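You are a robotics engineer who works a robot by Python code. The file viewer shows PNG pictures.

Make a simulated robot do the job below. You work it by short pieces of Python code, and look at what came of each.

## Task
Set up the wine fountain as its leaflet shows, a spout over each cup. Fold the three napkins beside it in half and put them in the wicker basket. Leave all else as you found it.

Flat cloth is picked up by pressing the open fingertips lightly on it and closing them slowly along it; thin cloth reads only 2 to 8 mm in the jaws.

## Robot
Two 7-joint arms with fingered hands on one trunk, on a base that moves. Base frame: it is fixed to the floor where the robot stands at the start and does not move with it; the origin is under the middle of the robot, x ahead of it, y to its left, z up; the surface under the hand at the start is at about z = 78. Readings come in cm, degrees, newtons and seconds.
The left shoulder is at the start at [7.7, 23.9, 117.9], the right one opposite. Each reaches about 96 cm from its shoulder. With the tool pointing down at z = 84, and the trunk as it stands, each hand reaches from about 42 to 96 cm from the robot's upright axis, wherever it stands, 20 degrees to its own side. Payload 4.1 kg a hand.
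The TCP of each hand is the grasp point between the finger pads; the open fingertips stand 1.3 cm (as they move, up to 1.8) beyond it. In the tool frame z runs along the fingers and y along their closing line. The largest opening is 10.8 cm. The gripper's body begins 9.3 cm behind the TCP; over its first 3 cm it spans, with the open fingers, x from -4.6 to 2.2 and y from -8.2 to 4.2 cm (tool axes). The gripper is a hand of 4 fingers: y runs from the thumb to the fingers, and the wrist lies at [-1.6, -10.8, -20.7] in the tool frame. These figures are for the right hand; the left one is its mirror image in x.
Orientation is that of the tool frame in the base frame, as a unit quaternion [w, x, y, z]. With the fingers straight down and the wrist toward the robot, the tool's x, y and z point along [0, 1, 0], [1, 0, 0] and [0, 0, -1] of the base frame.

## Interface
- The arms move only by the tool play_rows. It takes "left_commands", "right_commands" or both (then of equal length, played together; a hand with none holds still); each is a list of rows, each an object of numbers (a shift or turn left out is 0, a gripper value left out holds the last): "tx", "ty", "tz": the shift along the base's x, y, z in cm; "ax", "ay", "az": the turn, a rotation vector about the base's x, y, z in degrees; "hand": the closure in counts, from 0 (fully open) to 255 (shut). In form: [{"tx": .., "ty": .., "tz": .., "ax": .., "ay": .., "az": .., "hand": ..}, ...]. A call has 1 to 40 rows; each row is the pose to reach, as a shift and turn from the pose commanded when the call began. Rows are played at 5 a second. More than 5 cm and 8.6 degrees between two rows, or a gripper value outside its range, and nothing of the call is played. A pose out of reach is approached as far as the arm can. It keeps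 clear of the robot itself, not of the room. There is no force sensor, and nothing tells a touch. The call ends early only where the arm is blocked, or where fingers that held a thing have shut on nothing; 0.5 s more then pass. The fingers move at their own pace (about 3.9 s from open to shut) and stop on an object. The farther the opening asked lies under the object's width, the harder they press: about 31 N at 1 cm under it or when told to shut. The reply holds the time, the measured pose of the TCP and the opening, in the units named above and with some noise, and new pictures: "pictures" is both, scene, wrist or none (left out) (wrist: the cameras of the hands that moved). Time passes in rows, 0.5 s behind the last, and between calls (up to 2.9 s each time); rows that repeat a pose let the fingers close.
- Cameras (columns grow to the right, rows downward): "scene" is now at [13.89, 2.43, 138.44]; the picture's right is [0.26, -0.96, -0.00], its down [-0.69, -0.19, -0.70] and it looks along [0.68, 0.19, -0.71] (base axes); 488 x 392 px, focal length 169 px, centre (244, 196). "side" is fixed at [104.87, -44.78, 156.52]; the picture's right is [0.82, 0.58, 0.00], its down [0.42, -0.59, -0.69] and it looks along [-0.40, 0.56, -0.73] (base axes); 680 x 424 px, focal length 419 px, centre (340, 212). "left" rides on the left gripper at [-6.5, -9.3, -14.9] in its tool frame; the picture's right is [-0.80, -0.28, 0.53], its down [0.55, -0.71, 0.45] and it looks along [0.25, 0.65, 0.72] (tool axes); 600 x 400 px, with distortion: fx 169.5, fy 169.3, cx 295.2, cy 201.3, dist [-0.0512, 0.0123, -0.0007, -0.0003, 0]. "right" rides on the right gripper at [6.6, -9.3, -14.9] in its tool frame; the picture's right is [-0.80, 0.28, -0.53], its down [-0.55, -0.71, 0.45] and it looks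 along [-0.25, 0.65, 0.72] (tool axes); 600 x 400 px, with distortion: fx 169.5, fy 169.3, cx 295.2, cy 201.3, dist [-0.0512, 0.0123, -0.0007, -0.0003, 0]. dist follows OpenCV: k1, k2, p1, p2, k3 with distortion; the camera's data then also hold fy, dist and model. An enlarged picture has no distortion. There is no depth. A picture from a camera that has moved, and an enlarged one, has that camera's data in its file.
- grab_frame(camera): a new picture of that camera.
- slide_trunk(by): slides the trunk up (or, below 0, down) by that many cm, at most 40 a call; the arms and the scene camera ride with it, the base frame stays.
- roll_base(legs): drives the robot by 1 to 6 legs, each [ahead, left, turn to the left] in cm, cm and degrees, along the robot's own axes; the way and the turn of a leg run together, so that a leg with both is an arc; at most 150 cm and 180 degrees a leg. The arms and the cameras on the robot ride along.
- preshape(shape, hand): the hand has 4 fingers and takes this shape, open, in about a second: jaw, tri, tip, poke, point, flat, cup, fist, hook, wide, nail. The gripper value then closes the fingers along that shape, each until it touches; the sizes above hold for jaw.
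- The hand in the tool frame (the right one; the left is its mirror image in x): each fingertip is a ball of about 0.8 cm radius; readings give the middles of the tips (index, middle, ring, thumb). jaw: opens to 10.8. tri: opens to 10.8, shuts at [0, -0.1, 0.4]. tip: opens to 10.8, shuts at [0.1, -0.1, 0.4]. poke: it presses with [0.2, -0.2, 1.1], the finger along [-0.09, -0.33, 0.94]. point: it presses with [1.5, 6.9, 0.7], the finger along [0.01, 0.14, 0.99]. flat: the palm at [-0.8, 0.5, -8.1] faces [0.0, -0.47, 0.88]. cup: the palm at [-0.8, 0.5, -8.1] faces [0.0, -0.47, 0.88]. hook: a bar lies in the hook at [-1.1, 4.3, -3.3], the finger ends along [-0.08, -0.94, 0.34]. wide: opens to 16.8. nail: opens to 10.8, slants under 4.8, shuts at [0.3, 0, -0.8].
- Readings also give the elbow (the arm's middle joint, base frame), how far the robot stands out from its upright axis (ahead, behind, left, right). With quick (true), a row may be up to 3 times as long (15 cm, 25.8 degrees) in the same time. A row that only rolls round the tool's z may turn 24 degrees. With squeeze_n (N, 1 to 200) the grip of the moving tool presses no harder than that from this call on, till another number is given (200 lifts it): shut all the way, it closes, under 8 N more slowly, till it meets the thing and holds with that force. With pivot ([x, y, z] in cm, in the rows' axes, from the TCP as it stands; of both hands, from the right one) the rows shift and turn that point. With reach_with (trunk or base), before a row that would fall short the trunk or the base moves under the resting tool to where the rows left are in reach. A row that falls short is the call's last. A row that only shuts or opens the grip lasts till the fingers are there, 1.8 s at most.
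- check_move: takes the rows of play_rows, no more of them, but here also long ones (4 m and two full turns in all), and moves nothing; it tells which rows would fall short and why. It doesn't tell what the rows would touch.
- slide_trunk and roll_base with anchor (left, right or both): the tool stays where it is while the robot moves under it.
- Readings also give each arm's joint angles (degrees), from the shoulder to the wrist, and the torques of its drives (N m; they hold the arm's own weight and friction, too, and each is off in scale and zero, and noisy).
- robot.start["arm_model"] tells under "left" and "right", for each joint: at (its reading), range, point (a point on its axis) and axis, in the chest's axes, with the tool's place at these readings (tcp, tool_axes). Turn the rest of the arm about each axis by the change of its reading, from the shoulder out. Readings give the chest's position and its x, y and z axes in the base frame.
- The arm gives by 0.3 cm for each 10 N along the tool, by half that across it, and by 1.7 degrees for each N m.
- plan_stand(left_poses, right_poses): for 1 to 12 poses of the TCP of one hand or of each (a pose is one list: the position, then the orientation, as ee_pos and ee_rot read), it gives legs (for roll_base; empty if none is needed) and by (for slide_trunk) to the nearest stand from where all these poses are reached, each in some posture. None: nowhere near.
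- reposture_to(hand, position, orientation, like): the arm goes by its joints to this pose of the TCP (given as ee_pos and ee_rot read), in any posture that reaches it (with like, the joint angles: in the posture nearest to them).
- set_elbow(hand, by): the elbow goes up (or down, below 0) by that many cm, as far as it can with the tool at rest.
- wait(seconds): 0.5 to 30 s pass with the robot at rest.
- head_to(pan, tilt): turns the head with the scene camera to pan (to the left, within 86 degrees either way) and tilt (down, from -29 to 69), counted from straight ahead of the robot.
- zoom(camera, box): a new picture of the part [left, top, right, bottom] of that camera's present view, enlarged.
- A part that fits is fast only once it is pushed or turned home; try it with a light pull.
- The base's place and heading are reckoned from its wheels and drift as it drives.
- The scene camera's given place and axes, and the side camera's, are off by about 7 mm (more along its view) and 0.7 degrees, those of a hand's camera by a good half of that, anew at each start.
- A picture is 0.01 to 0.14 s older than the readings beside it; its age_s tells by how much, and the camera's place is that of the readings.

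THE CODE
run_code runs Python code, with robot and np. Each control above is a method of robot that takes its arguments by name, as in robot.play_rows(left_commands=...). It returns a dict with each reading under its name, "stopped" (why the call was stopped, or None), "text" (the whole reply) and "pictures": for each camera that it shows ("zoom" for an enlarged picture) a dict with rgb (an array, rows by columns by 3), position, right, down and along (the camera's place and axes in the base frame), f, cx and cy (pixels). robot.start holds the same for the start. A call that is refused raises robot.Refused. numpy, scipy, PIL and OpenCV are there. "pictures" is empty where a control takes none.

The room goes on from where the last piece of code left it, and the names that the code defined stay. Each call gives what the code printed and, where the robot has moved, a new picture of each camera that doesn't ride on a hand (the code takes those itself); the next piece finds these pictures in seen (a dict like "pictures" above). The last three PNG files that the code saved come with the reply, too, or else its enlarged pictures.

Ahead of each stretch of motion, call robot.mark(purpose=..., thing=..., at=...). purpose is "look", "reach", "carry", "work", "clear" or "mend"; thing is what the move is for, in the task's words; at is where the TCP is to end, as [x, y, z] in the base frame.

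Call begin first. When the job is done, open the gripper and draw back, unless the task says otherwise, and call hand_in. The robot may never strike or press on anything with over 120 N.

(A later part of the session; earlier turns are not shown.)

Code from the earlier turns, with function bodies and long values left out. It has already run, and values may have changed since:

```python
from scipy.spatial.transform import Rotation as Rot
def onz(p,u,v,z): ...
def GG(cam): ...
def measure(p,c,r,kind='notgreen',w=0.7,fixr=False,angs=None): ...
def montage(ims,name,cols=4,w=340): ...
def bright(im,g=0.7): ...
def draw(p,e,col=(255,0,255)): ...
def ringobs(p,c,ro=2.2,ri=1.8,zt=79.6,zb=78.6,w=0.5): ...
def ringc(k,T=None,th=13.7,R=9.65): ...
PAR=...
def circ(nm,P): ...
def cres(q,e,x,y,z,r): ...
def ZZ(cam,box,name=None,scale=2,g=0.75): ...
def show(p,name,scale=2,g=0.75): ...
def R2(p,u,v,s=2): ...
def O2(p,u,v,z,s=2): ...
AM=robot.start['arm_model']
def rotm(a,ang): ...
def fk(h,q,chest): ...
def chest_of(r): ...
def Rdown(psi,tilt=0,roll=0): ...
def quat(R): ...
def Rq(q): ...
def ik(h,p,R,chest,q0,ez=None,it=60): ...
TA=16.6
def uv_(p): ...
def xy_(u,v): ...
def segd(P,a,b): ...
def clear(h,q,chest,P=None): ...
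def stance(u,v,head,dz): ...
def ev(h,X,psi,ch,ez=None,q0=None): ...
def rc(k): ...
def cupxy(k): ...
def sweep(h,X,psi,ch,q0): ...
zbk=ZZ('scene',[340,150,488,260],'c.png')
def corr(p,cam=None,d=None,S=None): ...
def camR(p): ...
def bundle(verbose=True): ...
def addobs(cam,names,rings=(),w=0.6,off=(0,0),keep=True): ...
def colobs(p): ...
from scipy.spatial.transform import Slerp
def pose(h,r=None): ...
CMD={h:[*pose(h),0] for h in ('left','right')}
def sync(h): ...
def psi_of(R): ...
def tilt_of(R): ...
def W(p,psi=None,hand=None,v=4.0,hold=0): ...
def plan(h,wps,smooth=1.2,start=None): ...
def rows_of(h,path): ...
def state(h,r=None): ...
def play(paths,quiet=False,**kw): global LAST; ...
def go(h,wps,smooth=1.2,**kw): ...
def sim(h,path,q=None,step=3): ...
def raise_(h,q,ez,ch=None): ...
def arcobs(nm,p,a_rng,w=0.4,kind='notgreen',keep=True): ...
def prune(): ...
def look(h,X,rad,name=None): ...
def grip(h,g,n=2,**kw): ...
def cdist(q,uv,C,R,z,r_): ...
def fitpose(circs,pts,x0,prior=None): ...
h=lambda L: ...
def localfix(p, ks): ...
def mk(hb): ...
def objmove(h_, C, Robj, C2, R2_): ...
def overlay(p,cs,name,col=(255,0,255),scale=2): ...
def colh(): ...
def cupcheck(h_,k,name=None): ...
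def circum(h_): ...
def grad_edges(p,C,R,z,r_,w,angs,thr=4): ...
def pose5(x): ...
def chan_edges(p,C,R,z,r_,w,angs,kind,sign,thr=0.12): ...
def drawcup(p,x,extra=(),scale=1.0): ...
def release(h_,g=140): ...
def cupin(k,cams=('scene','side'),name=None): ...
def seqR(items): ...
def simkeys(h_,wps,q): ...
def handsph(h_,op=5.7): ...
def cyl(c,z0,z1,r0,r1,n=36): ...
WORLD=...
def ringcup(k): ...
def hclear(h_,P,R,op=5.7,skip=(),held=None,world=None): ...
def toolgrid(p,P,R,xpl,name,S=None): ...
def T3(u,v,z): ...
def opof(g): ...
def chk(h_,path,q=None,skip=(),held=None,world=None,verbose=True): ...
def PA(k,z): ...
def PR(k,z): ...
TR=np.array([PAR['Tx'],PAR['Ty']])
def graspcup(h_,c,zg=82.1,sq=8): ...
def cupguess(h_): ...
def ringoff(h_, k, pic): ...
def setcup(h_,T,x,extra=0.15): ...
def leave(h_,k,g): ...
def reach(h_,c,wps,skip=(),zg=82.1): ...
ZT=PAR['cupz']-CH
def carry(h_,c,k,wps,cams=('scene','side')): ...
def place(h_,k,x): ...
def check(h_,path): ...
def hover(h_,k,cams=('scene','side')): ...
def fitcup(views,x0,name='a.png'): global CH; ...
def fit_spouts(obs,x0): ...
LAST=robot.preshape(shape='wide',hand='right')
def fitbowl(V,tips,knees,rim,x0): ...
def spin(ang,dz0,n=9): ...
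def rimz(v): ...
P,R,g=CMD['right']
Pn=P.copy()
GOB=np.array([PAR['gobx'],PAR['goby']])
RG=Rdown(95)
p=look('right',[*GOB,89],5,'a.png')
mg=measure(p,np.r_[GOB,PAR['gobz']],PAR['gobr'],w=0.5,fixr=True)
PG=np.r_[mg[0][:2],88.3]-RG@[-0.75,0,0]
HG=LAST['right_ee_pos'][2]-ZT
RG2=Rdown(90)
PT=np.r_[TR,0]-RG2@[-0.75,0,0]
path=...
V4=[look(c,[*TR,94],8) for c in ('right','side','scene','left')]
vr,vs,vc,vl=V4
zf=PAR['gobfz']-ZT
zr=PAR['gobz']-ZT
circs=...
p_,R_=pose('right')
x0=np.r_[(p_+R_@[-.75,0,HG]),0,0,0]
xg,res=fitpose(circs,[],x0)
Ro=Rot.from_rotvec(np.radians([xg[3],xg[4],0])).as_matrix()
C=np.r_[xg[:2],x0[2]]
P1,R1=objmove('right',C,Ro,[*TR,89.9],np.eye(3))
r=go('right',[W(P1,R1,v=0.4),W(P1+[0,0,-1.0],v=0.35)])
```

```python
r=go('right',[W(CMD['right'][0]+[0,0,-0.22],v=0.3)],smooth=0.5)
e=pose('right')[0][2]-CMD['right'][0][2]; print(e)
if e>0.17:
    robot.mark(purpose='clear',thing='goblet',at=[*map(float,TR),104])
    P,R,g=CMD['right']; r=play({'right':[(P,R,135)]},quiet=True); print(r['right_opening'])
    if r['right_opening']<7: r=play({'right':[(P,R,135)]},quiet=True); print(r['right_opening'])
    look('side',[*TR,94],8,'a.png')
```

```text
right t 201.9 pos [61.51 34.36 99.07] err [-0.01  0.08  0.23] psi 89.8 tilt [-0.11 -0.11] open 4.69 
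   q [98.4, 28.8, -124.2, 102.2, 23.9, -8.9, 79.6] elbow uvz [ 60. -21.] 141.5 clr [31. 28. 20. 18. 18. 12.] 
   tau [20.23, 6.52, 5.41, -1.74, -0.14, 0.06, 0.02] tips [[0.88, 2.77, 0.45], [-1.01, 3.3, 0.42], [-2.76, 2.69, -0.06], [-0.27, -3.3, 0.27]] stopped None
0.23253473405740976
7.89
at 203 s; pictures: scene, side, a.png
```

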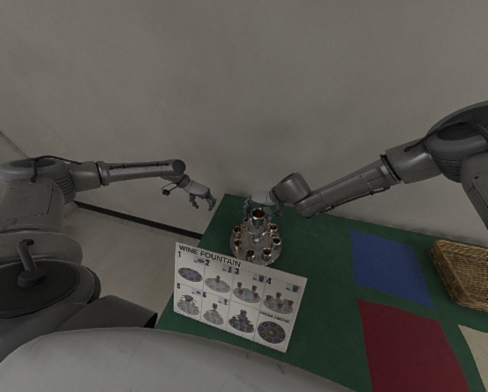

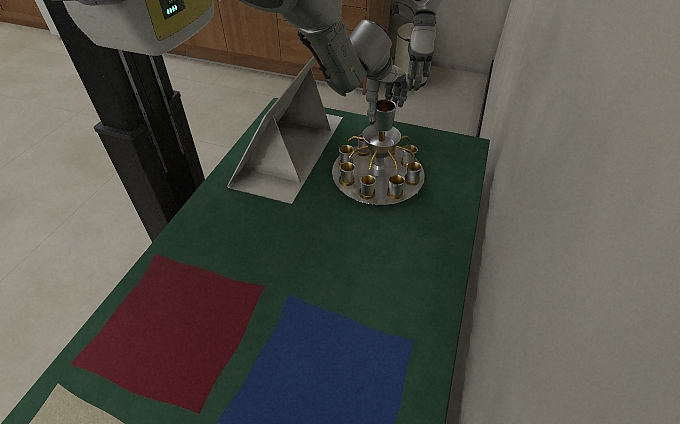

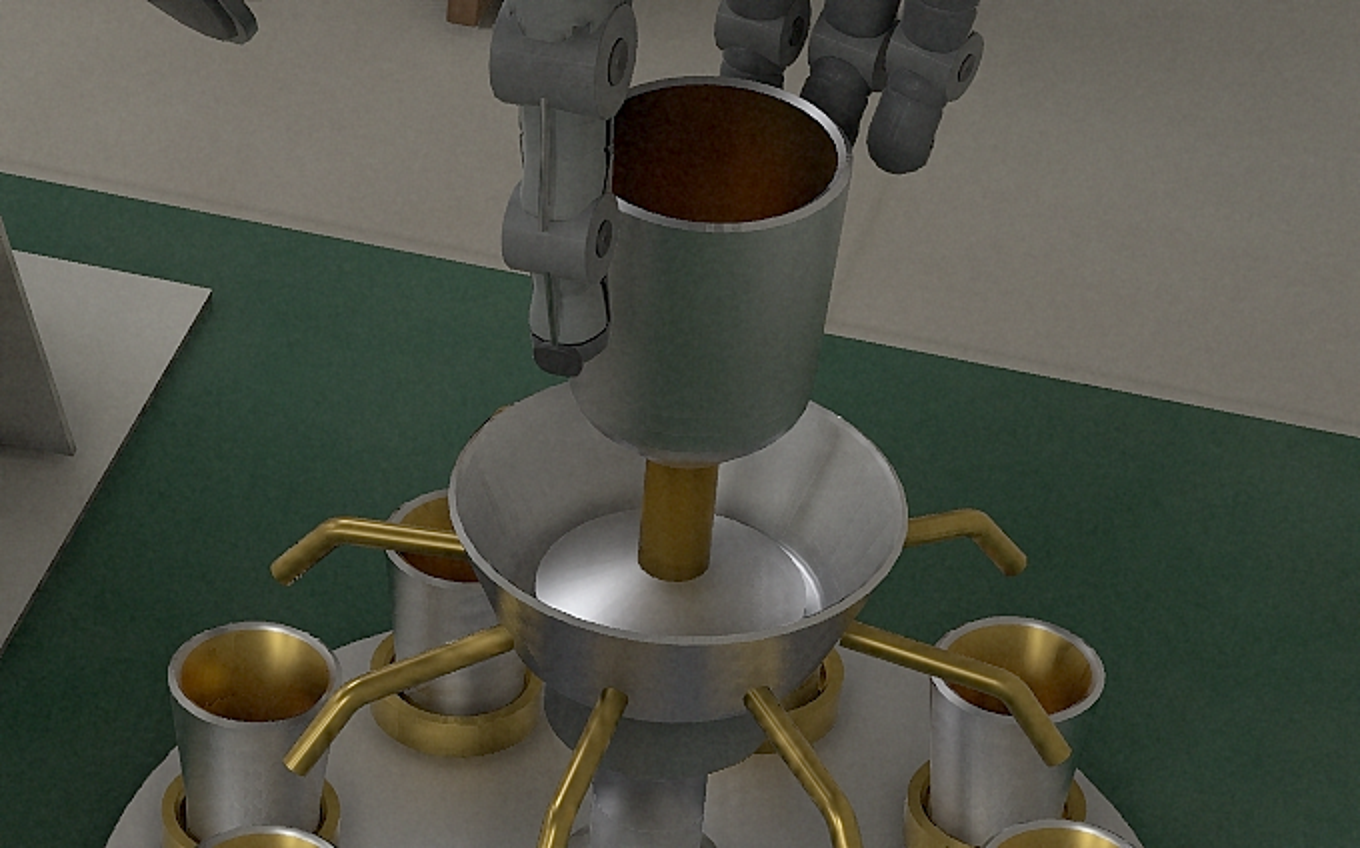

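```python
zb_=ZZ('scene',[400,215,488,330],'a.png'); zn=ZZ('scene',[335,215,488,392],'b.png'); zs_=ZZ('side',[0,230,440,424],'c.png')
```

```text
at 203 s; pictures: a.png, b.png, c.png
```

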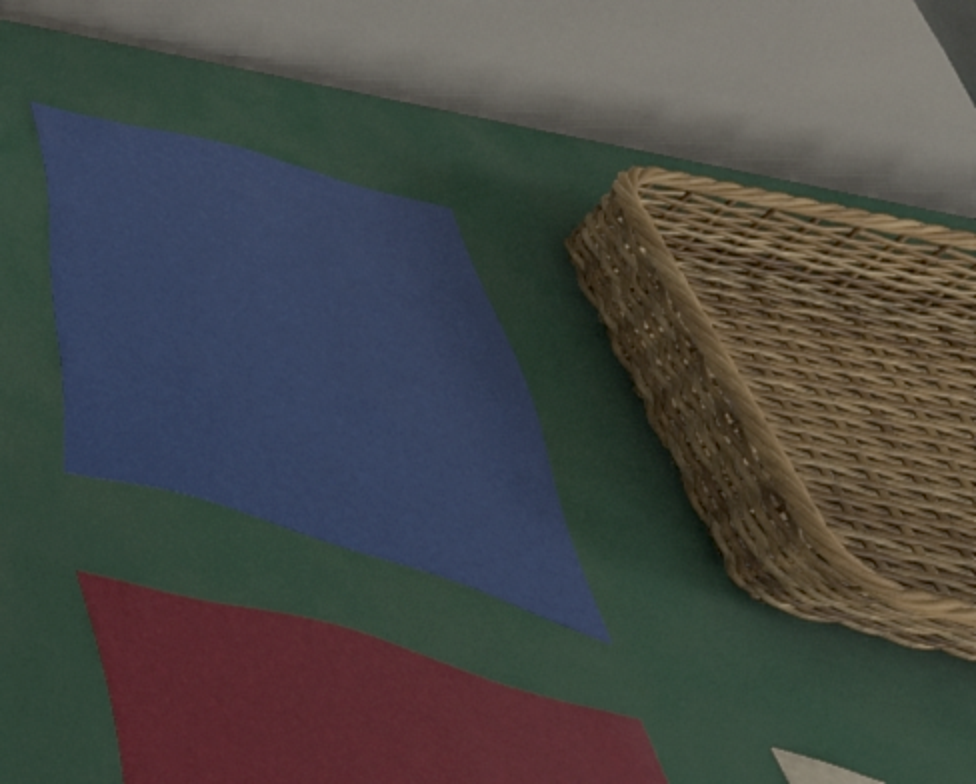

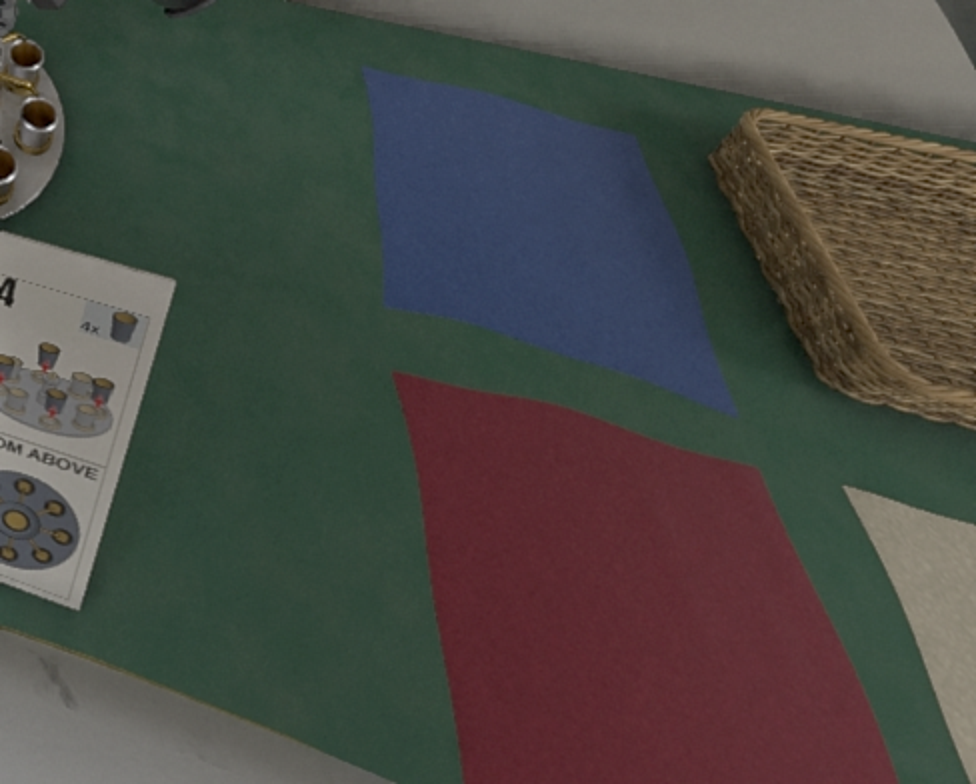

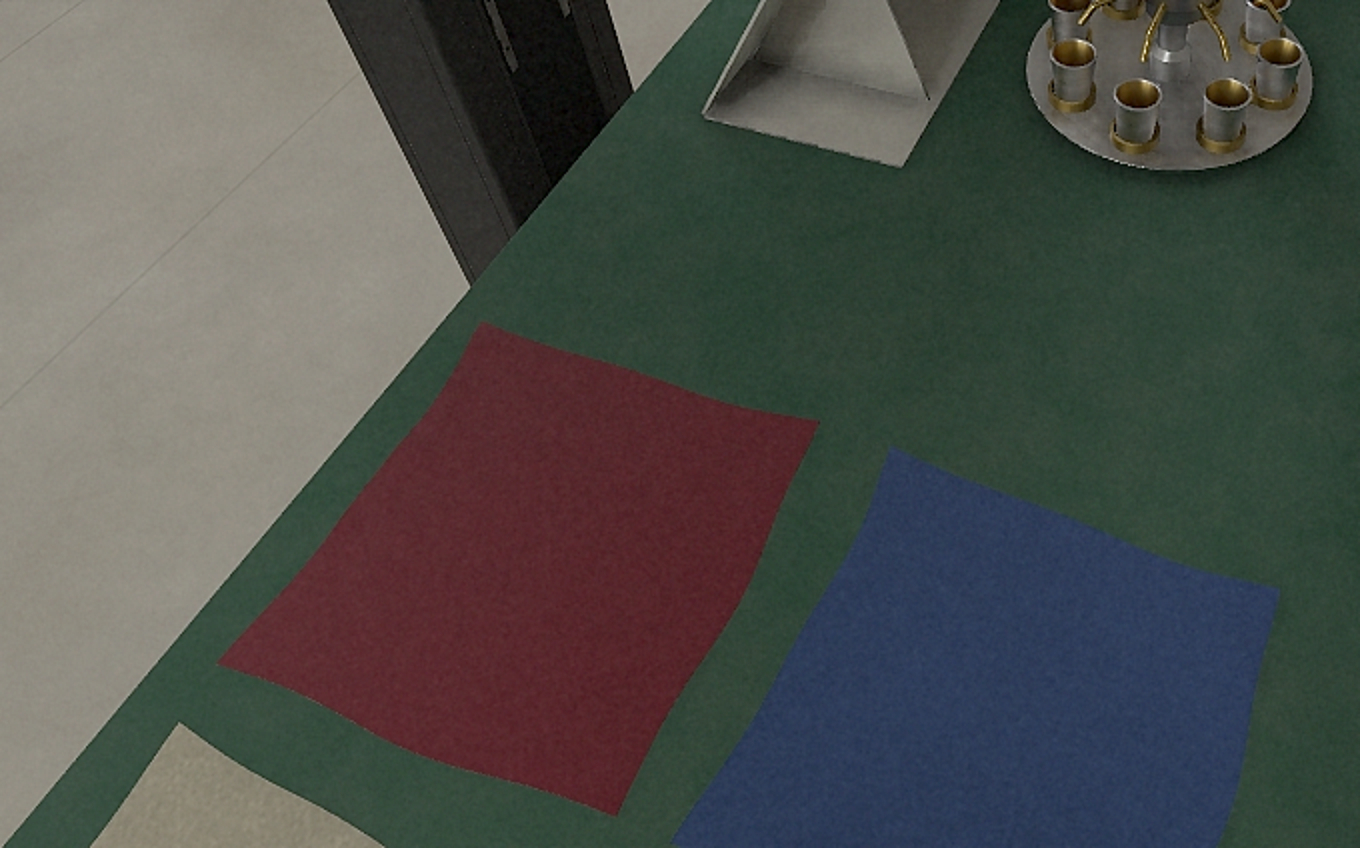

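```python
def UVZ(X): return np.r_[uv_(X),X[2]].round(1)
print('red',[UVZ(O2(zs_,*uv,78.3)) for uv in [(483,322),(820,421),(617,816),(217,662)]])
print('blue',[UVZ(O2(zb_,*uv,78.3)) for uv in [(66,471),(33,102),(454,209),(609,640)]])
print('basket foot',[UVZ(O2(zb_,*uv,78.3)) for uv in [(567,245),(735,585),(960,652)]])
for z in (84,86,88): print('basket rim',z,[UVZ(O2(zb_,*uv,z)) for uv in [(630,172),(870,595),(970,612),(970,238)]])
zbk['st']=0
print('foot',[UVZ(O2(zbk,*uv,78.3)) for uv in [(268,404),(670,403)]]); 
for z in (84,86,88): print('rim',z,[UVZ(O2(zbk,*uv,z)) for uv in [(335,350),(540,345),(650,135)]])
```

```text
red [array([ 27.2, -29.3,  78.3]), array([ 55.4, -29.2,  78.3]), array([ 55.9, -57.2,  78.3]), array([ 27.6, -57.2,  78.3])]
blue [array([ 61.1, -29.4,  78.3]), array([ 89.3, -31.4,  78.3]), array([ 87.7, -59.3,  78.3]), array([ 59.7, -57.2,  78.3])]
basket foot [array([ 86.7, -65.8,  78.3]), array([ 64.9, -65.5,  78.3]), array([ 64.4, -75.7,  78.3])]
basket rim 84 [array([ 89.5, -66.9,  84. ]), array([ 63.3, -66.6,  84. ]), array([ 63.8, -71.1,  84. ]), array([ 89.8, -85.8,  84. ])]
basket rim 86 [array([ 87.7, -64.8,  86. ]), array([ 62.3, -64.5,  86. ]), array([ 62.8, -68.9,  86. ]), array([ 88. , -83.2,  86. ])]
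basket rim 88 [array([ 85.9, -62.6,  88. ]), array([ 61.2, -62.4,  88. ]), array([ 61.7, -66.7,  88. ]), array([ 86.2, -80.5,  88. ])]
foot [array([ 64.5, -66.2,  78.3]), array([ 64. , -94.8,  78.3])]
rim 84 [array([ 64.4, -67.4,  84. ]), array([ 64.5, -81.6,  84. ]), array([  88.3, -109. ,   84. ])]
rim 86 [array([ 62.5, -65. ,  86. ]), array([ 62.7, -78.6,  86. ]), array([  85.5, -105. ,   86. ])]
rim 88 [array([ 60.6, -62.6,  88. ]), array([ 60.8, -75.7,  88. ]), array([  82.8, -101.1,   88. ])]
at 203 s; pictures: none, as the robot has not moved
```

```python
PL,PRr=TA-10,TA+10
parkL=[W(T3(68,41,104),-35),W(T3(62,37,110),PL)]
parkR=[W(CMD['right'][0]+[0,0,4.5],v=1.8),W(T3(66,2,105),75),W(T3(61,-20,106),PRr)]
Wd=dict(WORLD); Wd['gob']=cyl(TR,89,100.6,3,3)
qL=chk('left',plan('left',parkL),world=Wd); qR=chk('right',plan('right',parkR)[2:],world=Wd)
def simseq(h_,q,ch,pts,psi,verbose=True):
    t,R0,_,_=fk(h_,q,ch); R=Rdown(psi); out=[]
    for X in pts:
        X=T3(*X); n=int(np.linalg.norm(X-t)/4)+1; we=0; mc=99
        for s in np.linspace(0,1,n+1)[1:]:
            q,e=ik(h_,t+(X-t)*s,R,ch,q,None,15); we=max(we,e); mc=min(mc,clear(h_,q,ch).min())
        t=X; el=fk(h_,q,ch)[2][3]
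        if verbose and (X[2]<82 or we>0.3): print('  ',h_[0],UVZ(X),q.round(0),'e',round(we,1),'elb',UVZ(el).round(0),'clr',round(mc))
    return q
def seqN(s):
    o=[]
    for u,v in ((41.5,-43.2),(41.5,-75.5),(74.5,-44.3)):
        o+=[(u,v+s*12,86),(u,v+s*12,79),(u,v+s*12,97),(56,-83+s*12,97),(81,-83+s*12,88),(83,-83+s*12,81.5),(83,-83+s*12,93)]
    return o
for st in [(15,-61,16.6,16),(15,-61,16.6,8)]:
    ch=stance(*st); print(st)
    simseq('left',qL,ch,seqN(1),PL); simseq('right',qR,ch,seqN(-1),PRr)
```

```text
11 rows; hand (11.9, 'leaf', 10, [62.0, 37.0], 110) arm 18.8 ik 1.0 q [ 48.  93. -69. 144.  38. -55.  74.] elbow z 139.0
12 rows; hand (1.1, 'gob', 0, [69.0, 15.0], 103) arm 18.8 ik 0.0 q [  91.   83. -129.  144.   13.  -50.  104.] elbow z 145.0
(15, -61, 16.6, 16)
   l [ 41.5 -31.2  86. ] [  3.  79. -84. 135. -35. -54. 101.] e 3.5 elb [ 23.  -0. 124.] clr 17
   l [ 41.5 -31.2  79. ] [  2.  72. -84. 123. -39. -50. 104.] e 0.0 elb [ 23.  -2. 119.] clr 16
   l [ 41.5 -31.2  97. ] [  6.  95. -85. 144. -31. -57.  99.] e 8.9 elb [ 23.   1. 134.] clr 16
   l [ 56. -71.  97.] [  34.    7.  -75.  121.   -2. -110.   76.] e 12.1 elb [ 44. -37. 102.] clr 8
   l [ 83.  -71.   81.5] [ 48.   3. -68.  59.  12. -57.  67.] e 0.0 elb [ 51. -42. 108.] clr 30
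   l [ 41.5 -63.5  79. ] [ 13.  21. -95. 114. -26. -91.  88.] e 0.0 elb [ 31. -27.  98.] clr 18
   l [ 41.5 -63.5  97. ] [  10.    9.  -86.  138.  -30. -115.   62.] e 1.7 elb [ 28. -35.  96.] clr 18
   l [ 56. -71.  97.] [  21.   -1.  -66.  118.  -15. -108.   57.] e 0.3 elb [ 36. -42.  98.] clr 27
   l [ 83.  -71.   81.5] [ 42.  -3. -53.  56.   2. -58.  56.] e 0.0 elb [ 48. -45. 106.] clr 32
   l [ 74.5 -32.3  79. ] [ 12.  36. -35.  95.  18. -52.  32.] e 0.0 elb [ 32. -17. 103.] clr 9
   l [ 83.  -71.   81.5] [ 44.  -1. -58.  57.   6. -58.  60.] e 0.0 elb [ 49. -44. 107.] clr 31
   r [ 41.5 -55.2  86. ] [  61.    7. -125.  128.   11. -107.  139.] e 4.0 elb [ 55. -82. 113.] clr 45
   r [ 41.5 -55.2  79. ] [  57.    6. -130.  116.    7.  -99.  140.] e 0.0 elb [ 53. -82. 111.] clr 44
   r [ 41.5 -55.2  97. ] [  73.    6. -115.  143.   26. -115.  145.] e 0.6 elb [ 59. -78. 121.] clr 44
   r [ 56. -95.  97.] [  85.   88. -147.  135.  -22.  -41.  121.] e 7.9 elb [  38. -120.  142.] clr 48
   r [ 83.  -95.   81.5] [  66.   54. -122.   73.  -12.  -11.  131.] e 0.0 elb [  53. -109.  127.] clr 82
   r [ 41.5 -87.5  79. ] [  49.   57. -144.  124.  -38.  -75.  137.] e 0.0 elb [  45. -114.  120.] clr 76
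   r [ 41.5 -87.5  97. ] [  60.   81. -147.  144.  -39.  -75.  118.] e 8.5 elb [  38. -120.  134.] clr 76
   r [ 56. -95.  97.] [  82.   89. -144.  136.  -20.  -41.  119.] e 6.2 elb [  37. -120.  142.] clr 81
   r [ 83.  -95.   81.5] [  66.   54. -121.   74.  -10.  -12.  128.] e 0.0 elb [  52. -109.  127.] clr 82
   r [ 74.5 -56.3  79. ] [  81.   11. -134.   84.   22.  -45.  136.] e 0.0 elb [ 61. -81. 126.] clr 47
   r [ 83.  -95.   81.5] [  66.   54. -122.   73.  -12.  -11.  131.] e 0.0 elb [  53. -109.  127.] clr 82
(15, -61, 16.6, 8)
   l [ 41.5 -31.2  86. ] [ 11.  90. -91. 144. -33. -58. 101.] e 8.1 elb [ 25.   1. 123.] clr 13
   l [ 41.5 -31.2  79. ] [  9.  81. -92. 137. -36. -56. 104.] e 0.0 elb [ 25.   0. 117.] clr 14
   l [ 41.5 -31.2  97. ] [ 17. 120. -91. 144. -31. -46. 107.] e 21.2 elb [ 21.  -2. 142.] clr 6
   l [ 56. -71.  97.] [  63.   15.  -82.  132.   27. -113.  105.] e 31.9 elb [ 58. -37. 109.] clr 4
   l [ 83.  -71.   81.5] [ 63.  13. -84.  75.  27. -63.  82.] e 0.0 elb [ 57. -38. 109.] clr 27
   l [ 41.5 -63.5  86. ] [  48.   16. -112.  141.    2. -115.  118.] e 3.1 elb [ 51. -34. 100.] clr 20
   l [ 41.5 -63.5  79. ] [  46.   17. -118.  131.   -3. -110.  120.] e 0.1 elb [ 50. -32. 100.] clr 21
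   l [ 41.5 -63.5  97. ] [  86.   12. -109.  144.   39. -115.  154.] e 10.3 elb [ 61. -43. 123.] clr 22
   l [ 56. -71.  97.] [ 87.  20. -99. 134.  40. -95. 128.] e 7.3 elb [ 62. -38. 125.] clr 33
   l [ 83.  -71.   81.5] [  77.   15. -105.   77.   37.  -53.   99.] e 0.0 elb [ 61. -39. 117.] clr 31
   l [ 74.5 -32.3  79. ] [  59.   65. -106.  105.    7.  -36.   99.] e 0.0 elb [ 47.  -8. 120.] clr 6
   l [ 83.  -71.   81.5] [  77.   15. -106.   77.   37.  -53.  100.] e 0.0 elb [ 61. -39. 117.] clr 31
   r [ 41.5 -55.2  86. ] [  69.    6. -119.  140.   22. -114.  143.] e 7.7 elb [ 58. -79. 110.] clr 45
   r [ 41.5 -55.2  79. ] [  66.    5. -127.  130.   15. -106.  144.] e 0.0 elb [ 56. -80. 108.] clr 44
   r [ 41.5 -55.2  97. ] [  87.    7. -104.  144.   44. -115.  153.] e 6.2 elb [ 61. -76. 122.] clr 42
   r [ 56. -95.  97.] [  97.  101. -147.  144.   -1.  -40.   99.] e 20.4 elb [  30. -121.  138.] clr 43
   r [ 83.  -95.   81.5] [  76.   61. -125.   88.    5.  -16.  115.] e 0.0 elb [  52. -111.  126.] clr 80
   r [ 41.5 -87.5  86. ] [  58.   75. -147.  144.  -39.  -77.  123.] e 4.0 elb [  41. -119.  123.] clr 77
   r [ 41.5 -87.5  79. ] [  52.   67. -144.  137.  -39.  -76.  129.] e 0.0 elb [  42. -117.  118.] clr 76
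   r [ 41.5 -87.5  97. ] [  70.  113. -147.  144.  -28.  -58.   95.] e 25.1 elb [  21. -122.  137.] clr 76
   r [ 56. -95.  97.] [  97.  101. -147.  144.   -1.  -40.   99.] e 22.2 elb [  30. -121.  138.] clr 80
   r [ 83.  -95.   81.5] [  76.   61. -125.   88.    5.  -16.  115.] e 0.0 elb [  52. -111.  126.] clr 80
   r [ 74.5 -56.3  79. ] [  87.   18. -128.   96.   27.  -51.  131.] e 0.0 elb [ 62. -84. 124.] clr 47
   r [ 56. -95.  97.] [  97.  101. -147.  144.   -1.  -40.   99.] e 2.2 elb [  30. -121.  138.] clr 50
   r [ 83.  -95.   81.5] [  76.   61. -125.   88.    5.  -16.  115.] e 0.0 elb [  52. -111.  126.] clr 80
at 203 s; pictures: none, as the robot has not moved
```

```python
import inspect
sc=GG('scene'); sd=GG('side'); show(sc,'a.png',2); show(sd,'b.png',2)
rr=GG('right'); show(rr,'c.png',2)
```

```text
at 203 s; pictures: a.png, b.png, c.png
```

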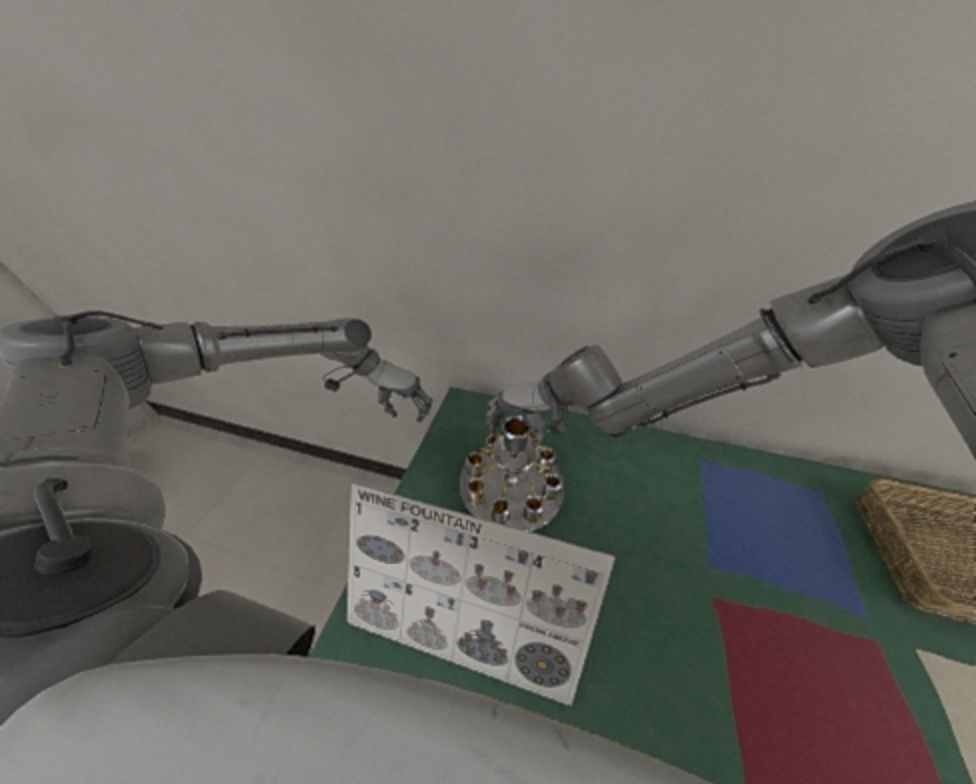

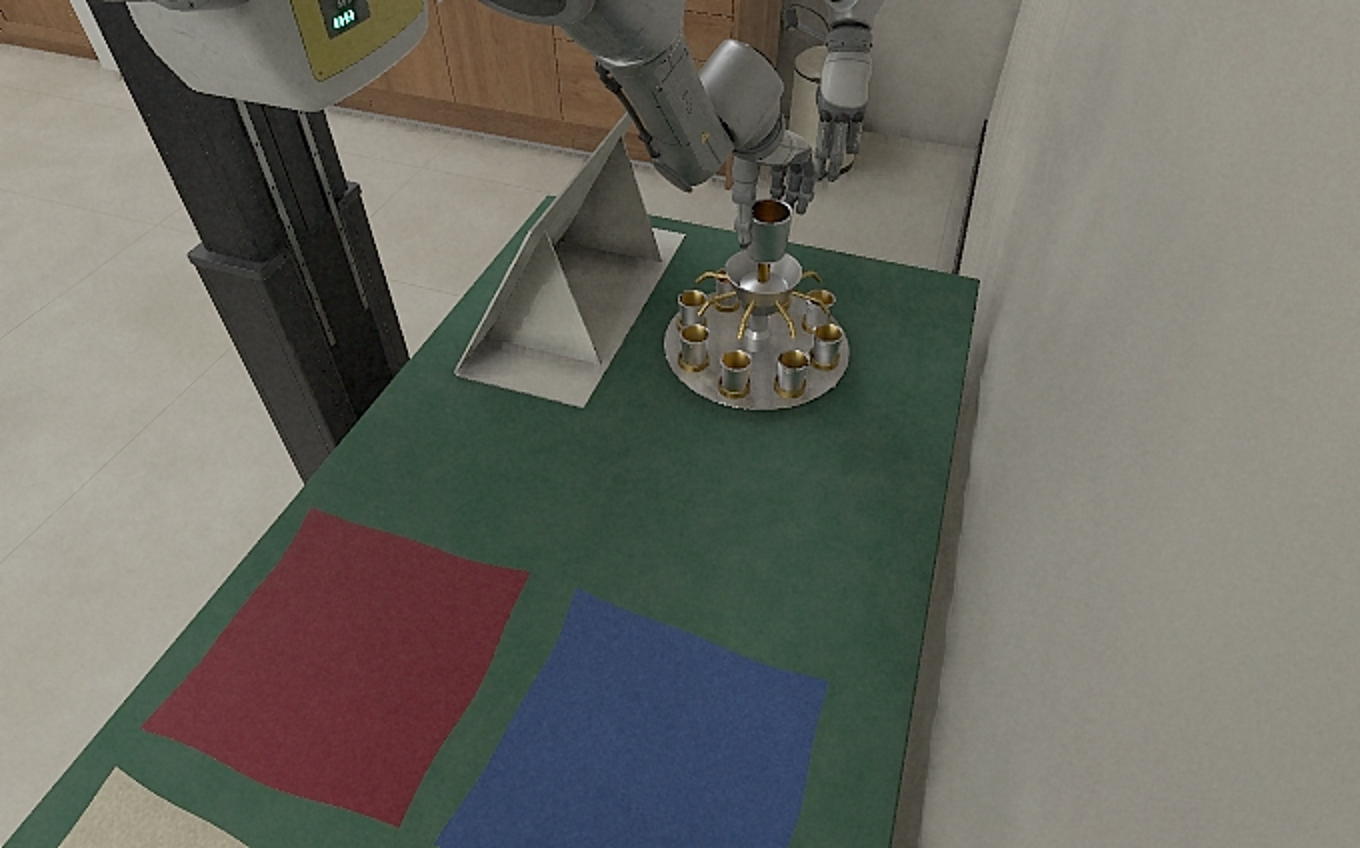

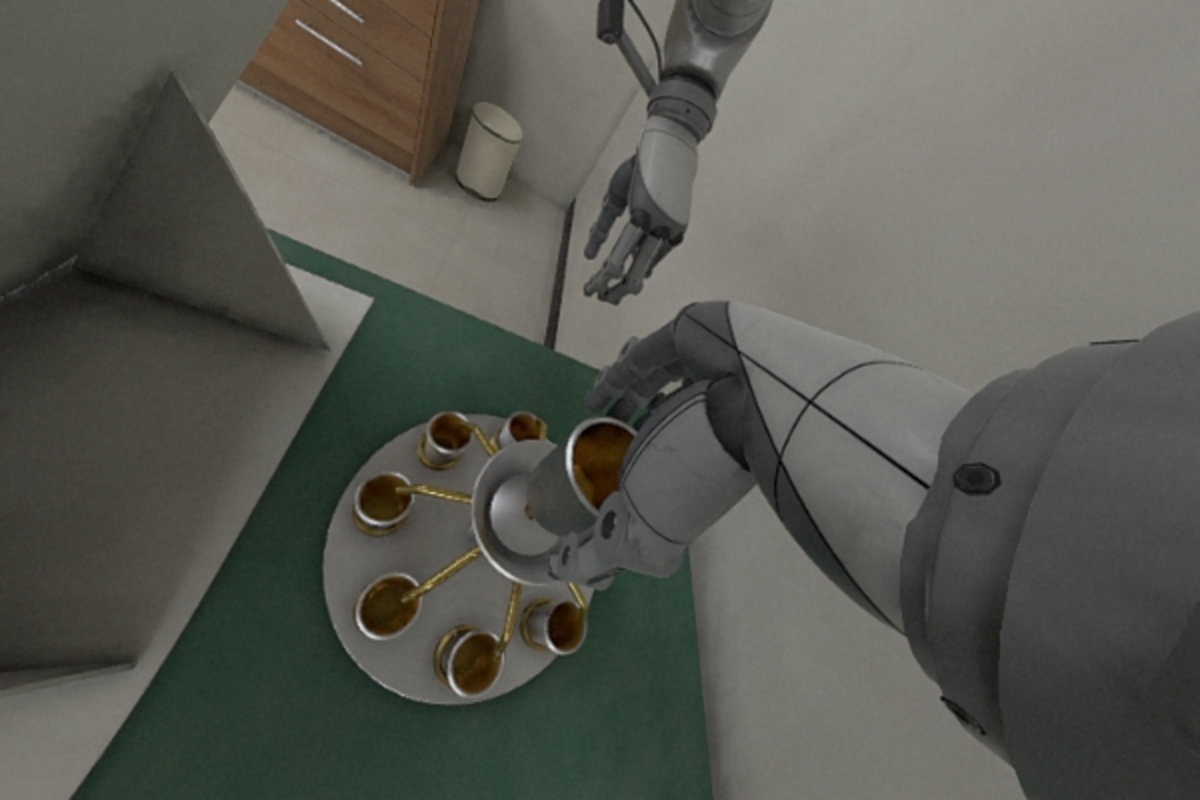

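```python
st=robot.start['pictures']; print(st.keys())
show(st['scene'],'a.png',2); show(st['right'],'b.png',2)
lo,hi=np.array(AM['right']['range']).T
print(AM['left']['range'])
def simpath(h_,q,ch,pts,psi):
    t,R0,_,_=fk(h_,q,ch); R=Rdown(psi); lo,hi=np.array(AM[h_]['range']).T
    we=0; mm=np.full(7,999.); mc=99; Q=[]; emin=999
    sl=Slerp([0,1],Rot.from_matrix([R0,R]))
    for j,X in enumerate(pts):
        X=T3(*X); n=int(np.linalg.norm(X-t)/3)+1
        for s in np.linspace(0,1,n+1)[1:]:
            q,e=ik(h_,t+(X-t)*s,R if j else sl(s).as_matrix(),ch,q,None,15); we=max(we,e); mm=np.minimum(mm,np.minimum(q-lo,hi-q)); Q.append(q)
            mc=min(mc,clear(h_,q,ch).min())
        t=X
    return q,we,mm,mc,np.array(Q)
def seqN2(s):
    o=[]; d=s*12
    o+=[(43,-75.3+d,85),(41.7,-75.3+d,79),(42.5,-75.3+d,86),(47,-78+d,93),(56,-83+d,97),(68,-83+d,95),(82.5,-83+d,81),(82.5,-83+d,92),(60,-60+d,94)]
    o+=[(43,-43.2+d,85),(41.4,-43.2+d,79),(42.5,-43.2+d,86),(45,-47+d,94),(56,-83+d,97),(68,-83+d,95),(82.5,-83+d,81.5),(82.5,-83+d,92)]
    o+=[(76,-52+d,92),(74.5,-44.3+d,84),(74.5,-44.3+d,79),(74.5,-44.3+d,96),(60,-75+d,101),(60,-83+d,98),(68,-83+d,95),(82.5,-83+d,82),(82.5,-83+d,94)]
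    return o
ch0=chest_of(LAST)
qL=chk('left',plan('left',parkL) if isinstance(parkL[0],dict) else parkL,verbose=True)
qR=chk('right',plan('right',parkR) if isinstance(parkR[0],dict) else parkR,verbose=True)
for u in (2,6,10,14):
  for dz in (8,16,24):
    ch=stance(u,-61,TA,dz); s=''
    for h_,q,sg,ps in (('left',qL,1,PL),('right',qR,-1,PRr)):
        q,we,mm,mc,Q=simpath(h_,q,ch,seqN2(sg),ps)
        s+=f' | {h_[0]} e{we:.1f} m{mm.round(0)} c{mc:.0f}'
    print(u,dz,s)
```

```text
dict_keys(['scene', 'right', 'left', 'side'])
[[-66.0, 170.0], [-23.0, 147.0], [-147.0, 147.0], [2.0, 144.0], [-164.0, 164.0], [-115.0, 115.0], [-172.0, 172.0]]
11 rows; hand (11.9, 'leaf', 10, [62.0, 37.0], 110) arm 18.8 ik 1.0 q [ 48.  93. -69. 144.  38. -55.  74.] elbow z 139.0
14 rows; hand (6.7, 'bowl', 0, [69.0, 15.0], 100) arm 18.5 ik 0.0 q [  91.   83. -129.  144.   13.  -50.  104.] elbow z 145.0
2 8  | l e83.3 m[27.  0.  0.  0.  0.  0.  0.] c5 | r e2.0 m[ 58.  35.   0.   1. 107.  29.  32.] c44
2 16  | l e5.3 m[66. 10.  2.  0. 69. 18. 30.] c12 | r e0.1 m[ 65.  25.   0.   1. 119.  33.  31.] c44
2 24  | l e154.4 m[0. 0. 0. 0. 0. 0. 0.] c17 | r e14.0 m[78. 14.  0.  2. 82. 31. 38.] c44
6 8  | l e10.1 m[ 66.  24.  50.   0. 120.   2.  74.] c6 | r e4.2 m[ 55.  33.   0.   0. 115.  23.  27.] c44
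6 16  | l e124.9 m[0. 0. 0. 0. 0. 0. 0.] c10 | r e0.1 m[ 63.  27.   0.   1. 127.  26.  28.] c44
6 24  | l e168.6 m[0. 0. 0. 0. 0. 0. 0.] c12 | r e2.3 m[ 75.  21.   0.   1. 108.  37.   0.] c44
10 8  | l e15.3 m[ 66.  29.  50.   0. 121.   0.  77.] c4 | r e9.1 m[ 57.  27.   0.   0. 119.  20.  19.] c44
10 16  | l e4.5 m[ 63.  23.  46.   0. 129.   8.  73.] c6 | r e0.1 m[ 63.  30.   0.   0. 130.  18.  27.] c44
10 24  | l e57.8 m[75.  0.  0.  0. 15. 11. 21.] c10 | r e0.7 m[ 73.  24.   0.   1. 129.  24.   8.] c44
14 8  | l e14.0 m[ 27.   0.  51.   0. 126.   0.  84.] c2 | r e15.1 m[ 59.  24.   0.   0. 122.   9.  18.] c44
14 16  | l e6.1 m[ 56.  25.  44.   0. 131.   3.  74.] c5 | r e3.6 m[ 65.  27.   0.   0. 127.  10.  28.] c44
14 24  | l e3.8 m[ 60.  17.  44.   0. 123.  16.  70.] c8 | r e0.1 m[ 71.  24.   0.   0. 126.  16.  16.] c44
at 203 s; pictures: a.png, b.png
```

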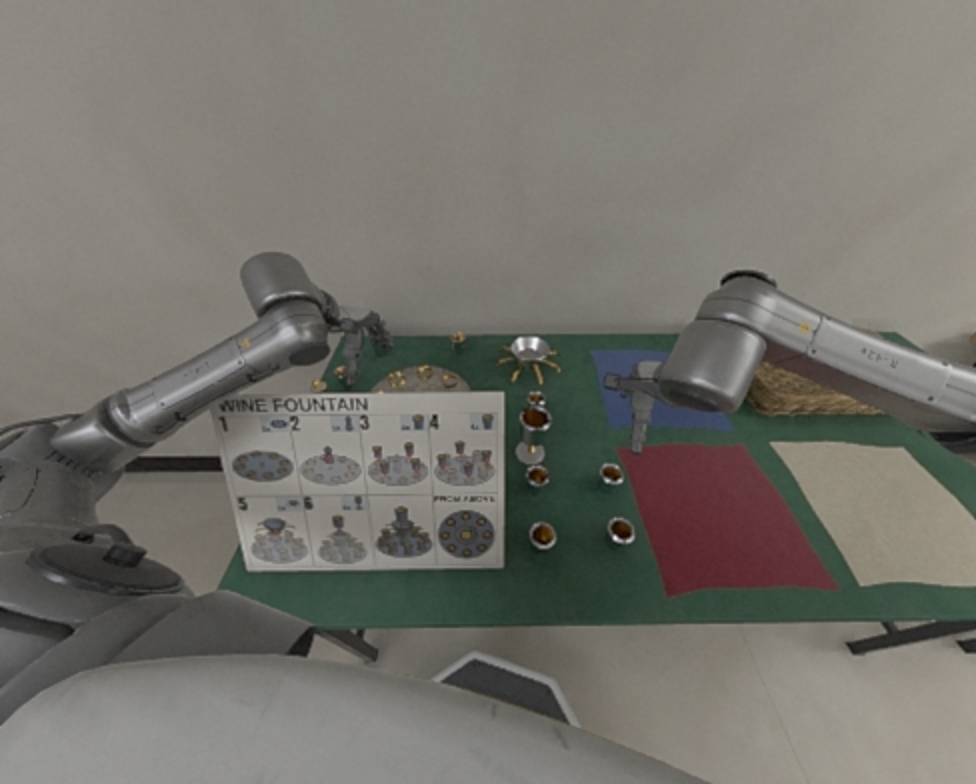

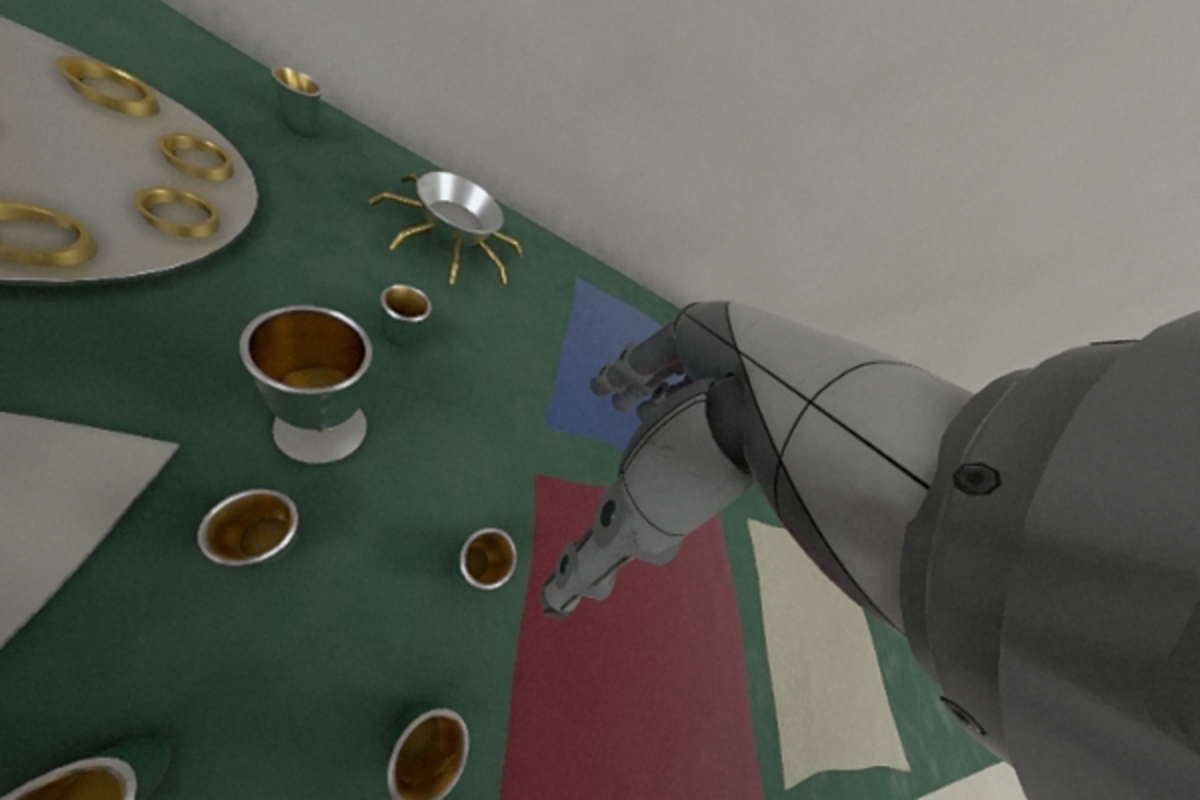

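```python
p=dict(st['scene']); 
for px in [(850,652),(885,625),(376,658),(360,630)]:
    print(px,UVZ(onz(p,px[0]/2,px[1]/2,0.)))
print('base top',[UVZ(onz(p,a/2,b/2,z)) for a,b in [(474,653),(556,684)] for z in (20,30)])
for q4 in (2,20,40,60,90,120,130,144):
    q=np.array([60,30,-100,q4,0,0,0.]); t,R,pts,_=fk('right',q,ch0); print(q4,np.linalg.norm(pts[5]-pts[1]).round(1))
print('shoulder',UVZ(pts[1]),'wrist in tool',R.T@(pts[5]-t))
def dists(u,v,dz,head=TA):
    out=[]
    for h_,sg,ps in (('left',1,PL),('right',-1,PRr)):
        ch=stance(u,v,head,dz); t,R,pts,_=fk(h_,np.array([60,30,-100,90,0,0,0.]),ch); w=R.T@(pts[5]-t); S=pts[1]
        d=[np.linalg.norm(T3(*X)+Rdown(ps)@w-S) for X in seqN2(sg)]
        out+=[min(d),max(d)]
    return np.round(out,1)
for u in (0,4,8,12):
    for dz in (8,16,24): print(u,dz,dists(u,-61,dz),dists(u,-65,dz))
```

```text
(850, 652) [  28.8 -120.4    0. ]
(885, 625) [  35.8 -138.1    0. ]
(376, 658) [30.7 34.3  0. ]
(360, 630) [38.3 41.3  0. ]
base top [array([28.8,  2. , 20. ]), array([27.5,  1.7, 30. ]), array([ 21.7, -19.9,  20. ]), array([ 21.1, -18.3,  30. ])]
2 71.7
20 71.6
40 69.5
60 65.3
90 55.4
120 41.9
130 36.8
144 29.2
shoulder [ 21.8 -17.6 135. ] wrist in tool [ -1.62 -10.82 -20.7 ]
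0 8 [29.5 74.8 31.7 69.8] [30.5 73.2 31.1 69.1]
0 16 [33.6 77.8 36.3 73.1] [34.5 76.4 35.5 72.4]
0 24 [38.9 81.6 41.5 77. ] [39.7 80.2 40.8 76.4]
4 8 [26.  71.4 28.8 66.2] [27.2 69.8 27.9 65.5]
4 16 [30.6 74.6 33.3 69.6] [31.6 73.1 32.5 68.9]
4 24 [36.3 78.5 38.8 73.8] [37.2 77.  38.1 73.3]
8 8 [22.7 68.1 25.6 62.6] [24.  66.4 24.5 62. ]
8 16 [27.8 71.4 30.5 66.2] [28.9 69.8 29.6 65.9]
8 24 [34.1 75.5 36.5 70.6] [35.  74.  35.7 70.5]
12 8 [19.6 64.8 22.6 59.1] [21.2 63.1 21.4 59. ]
12 16 [25.4 68.3 28.  62.9] [26.6 66.7 27.  63.1]
12 24 [32.1 72.6 34.4 67.5] [33.1 71.  33.6 67.9]
at 203 s; pictures: none, as the robot has not moved
```

```python
pR=plan('right',[W(CMD['right'][0]+[0,0,5],v=2.5),W(T3(67,13,107.5),PRr,hand=135,v=2.5)])
pL=plan('left',[W(T3(70,41,101),PL-35,v=2.5),W(T3(67,39,107.5),PL,hand=150,v=2.5)])
qR=chk('right',pR); qL=chk('left',pL)
def seqN3(s):
    o=[]; d=s*12
    bk=[(68,-83+d,95),(82.5,-83+d,81.5),(82.5,-83+d,88),(76,-80+d,94)]
    o+=[(54,-43.2+d,93),(42.5,-43.2+d,83),(41.4,-43.2+d,79),(42.5,-43.2+d,82.5),(54,-47+d,94),(57,-75+d,97),(60,-83+d,97)]+bk
    o+=[(56,-76+d,93),(43,-75.3+d,83),(41.7,-75.3+d,79),(42.7,-75.3+d,82.5),(54,-80+d,94),(60,-83+d,97)]+bk
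    o+=[(75,-56+d,94),(74.5,-44.3+d,84),(74.5,-44.3+d,79),(73,-44.3+d,90),(66,-55+d,99),(60,-76+d,100),(61,-83+d,98)]+bk
    return o
for u,v,hd,dz in [(10,-65,TA,16),(10,-62,TA,16),(8,-65,TA,14),(12,-65,TA,16),(10,-65,TA,18),(10,-62,TA-5,16)]:
    ch=stance(u,v,hd,dz); s=''
    for h_,q,sg,ps in (('left',qL,1,PL),('right',qR,-1,PRr)):
        q,we,mm,mc,Q=simpath(h_,q,ch,seqN3(sg),ps)
        s+=f'\n    {h_[0]} e{we:.1f} min{Q.min(0).round(0)} max{Q.max(0).round(0)} c{mc:.0f}'
    print(u,v,hd,dz,s)
```

```text
12 rows; hand (7.0, 'bowl', 0, [69.0, 15.0], 100) arm 18.2 ik 0.0 q [ 107.   29. -114.  123.   45.  -63.  125.] elbow z 147.0
11 rows; hand (11.0, 'leaf', 4, [70.0, 41.0], 101) arm 17.7 ik 0.0 q [ 48.  89. -68. 135.  40. -51.  68.] elbow z 136.0
10 -65 16.6 16 
    l e0.0 min[  -3.    8. -100.   54.  -30.  -99.   58.] max[ 59.  89. -65. 139.  34. -33.  98.] c8
    r e0.1 min[  59.   -3. -147.   65.  -27.  -87.  127.] max[ 109.   73. -115.  136.   42.   -9.  153.] c43
10 -62 16.6 16 
    l e0.0 min[   0.    3. -101.   48.  -29. -100.   60.] max[ 60.  88. -66. 139.  33. -36.  99.] c6
    r e0.1 min[  57.    1. -147.   62.  -31.  -89.  125.] max[ 109.   78. -115.  136.   42.   -5.  152.] c43
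8 -65 16.6 14 
    l e0.0 min[   0.    7. -100.   52.  -26.  -99.   57.] max[ 62.  88. -66. 139.  34. -34.  99.] c8
    r e0.1 min[  62.   -1. -147.   64.  -25.  -86.  124.] max[ 112.   74. -115.  136.   43.   -7.  151.] c43
12 -65 16.6 16 
    l e0.0 min[  -5.    9. -102.   60.  -34. -102.   59.] max[ 57.  89. -64. 142.  34. -35. 100.] c7
    r e0.1 min[  56.   -6. -147.   70.  -29.  -90.  126.] max[ 108.   75. -115.  139.   42.  -12.  155.] c43
10 -65 16.6 18 
    l e0.0 min[ -4.   5. -99.  49. -32. -97.  58.] max[ 57.  88. -65. 137.  34. -31.  97.] c8
    r e0.1 min[  57.   -4. -147.   60.  -27.  -86.  128.] max[ 108.   71. -115.  134.   42.   -7.  152.] c43
10 -62 11.600000000000001 16 
    l e0.0 min[  -4.   11. -100.   57.  -35. -102.   65.] max[ 58.  89. -64. 142.  34. -36. 104.] c6
    r e0.1 min[  61.   -3. -147.   57.  -29.  -86.  128.] max[ 112.   70. -115.  134.   42.   -2.  150.] c43
at 203 s; pictures: none, as the robot has not moved
```

```python
pR=plan('right',[W(CMD['right'][0]+[0,0,5.2],v=2.5),W(T3(67,13,107.5),PRr,hand=135,v=2.5)])
pL=plan('left',[W(T3(70,41,101),PL-35,v=2.5),W(T3(67,39,107.5),PL,v=2.5)])
check('right',pR); check('left',pL)
robot.mark(purpose='clear',thing='wine fountain',at=[float(x) for x in T3(67,13,107.5)])
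r=play({'right':pR,'left':pL})
```

```text
every row is in reach
right fingertips at the last pose, as now bent (base frame): [[64.3, 34.4, 107.1], [65.1, 32.8, 107.1], [66.0, 31.2, 107.5], [56.5, 29.0, 107.2]]
every row is in reach
left fingertips at the last pose, as now bent (base frame): [[56.2, 55.9, 107.1], [56.1, 57.8, 107.1], [51.9, 59.1, 113.5], [49.8, 56.4, 107.2]]
right t 206.9 pos [ 60.46  31.62 107.5 ] err [-0.03  0.02  0.  ] psi 26.7 tilt [0.02 0.26] open 7.89 
   q [111.2, 27.5, -118.2, 123.3, 45.2, -59.1, 129.4] elbow uvz [ 58. -17.] 149.7 clr [34. 33. 21. 19. 17. 17.] 
   tau [19.09, 9.51, 6.64, -2.85, -1.11, -0.4, 0.01] tips [[0.76, 4.65, 0.37], [-1.0, 4.7, 0.3], [-2.85, 4.89, 0.01], [-0.43, -4.74, 0.27]] stopped None
left t 206.9 pos [ 53.04  56.52 107.48] err [-0.03  0.   -0.02] psi 6.6 tilt [-0.08 -0.09] open 4.75 
   q [46.1, 88.7, -66.1, 135.5, 40.0, -51.7, 68.2] elbow uvz [33. 66.] 135.9 clr [31. 29. 21. 18. 17. 17.] 
   tau [13.76, 10.46, 9.33, 1.69, -1.16, 0.17, -0.24] tips [[-0.98, 3.08, 0.36], [0.92, 3.27, 0.31], [2.72, -0.78, -6.03], [0.25, -3.23, 0.34]] stopped None
at 207 s; pictures: scene, side
```

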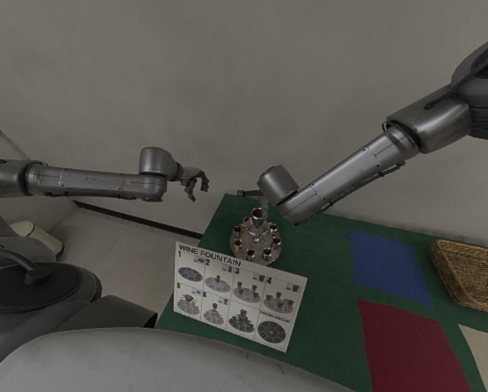

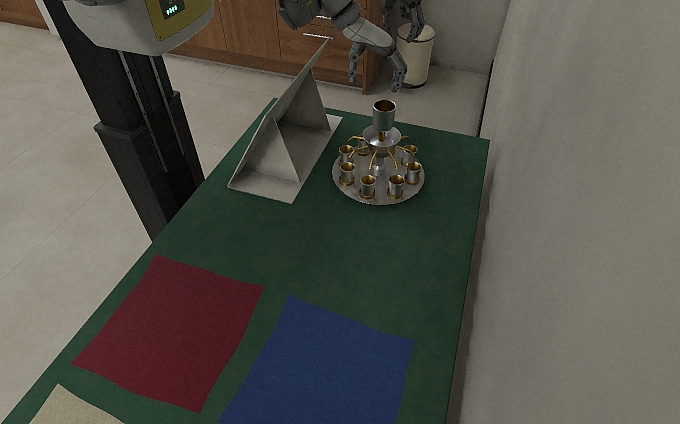

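```python
Xf=np.r_[TR[:2],88]
look('side',Xf,17,'a.png'); look('right',Xf-[0,0,2],15,'b.png'); look('left',Xf,16,'c.png')
side_before=GG('side')
```

```text
at 207 s; pictures: a.png, b.png, c.png
```

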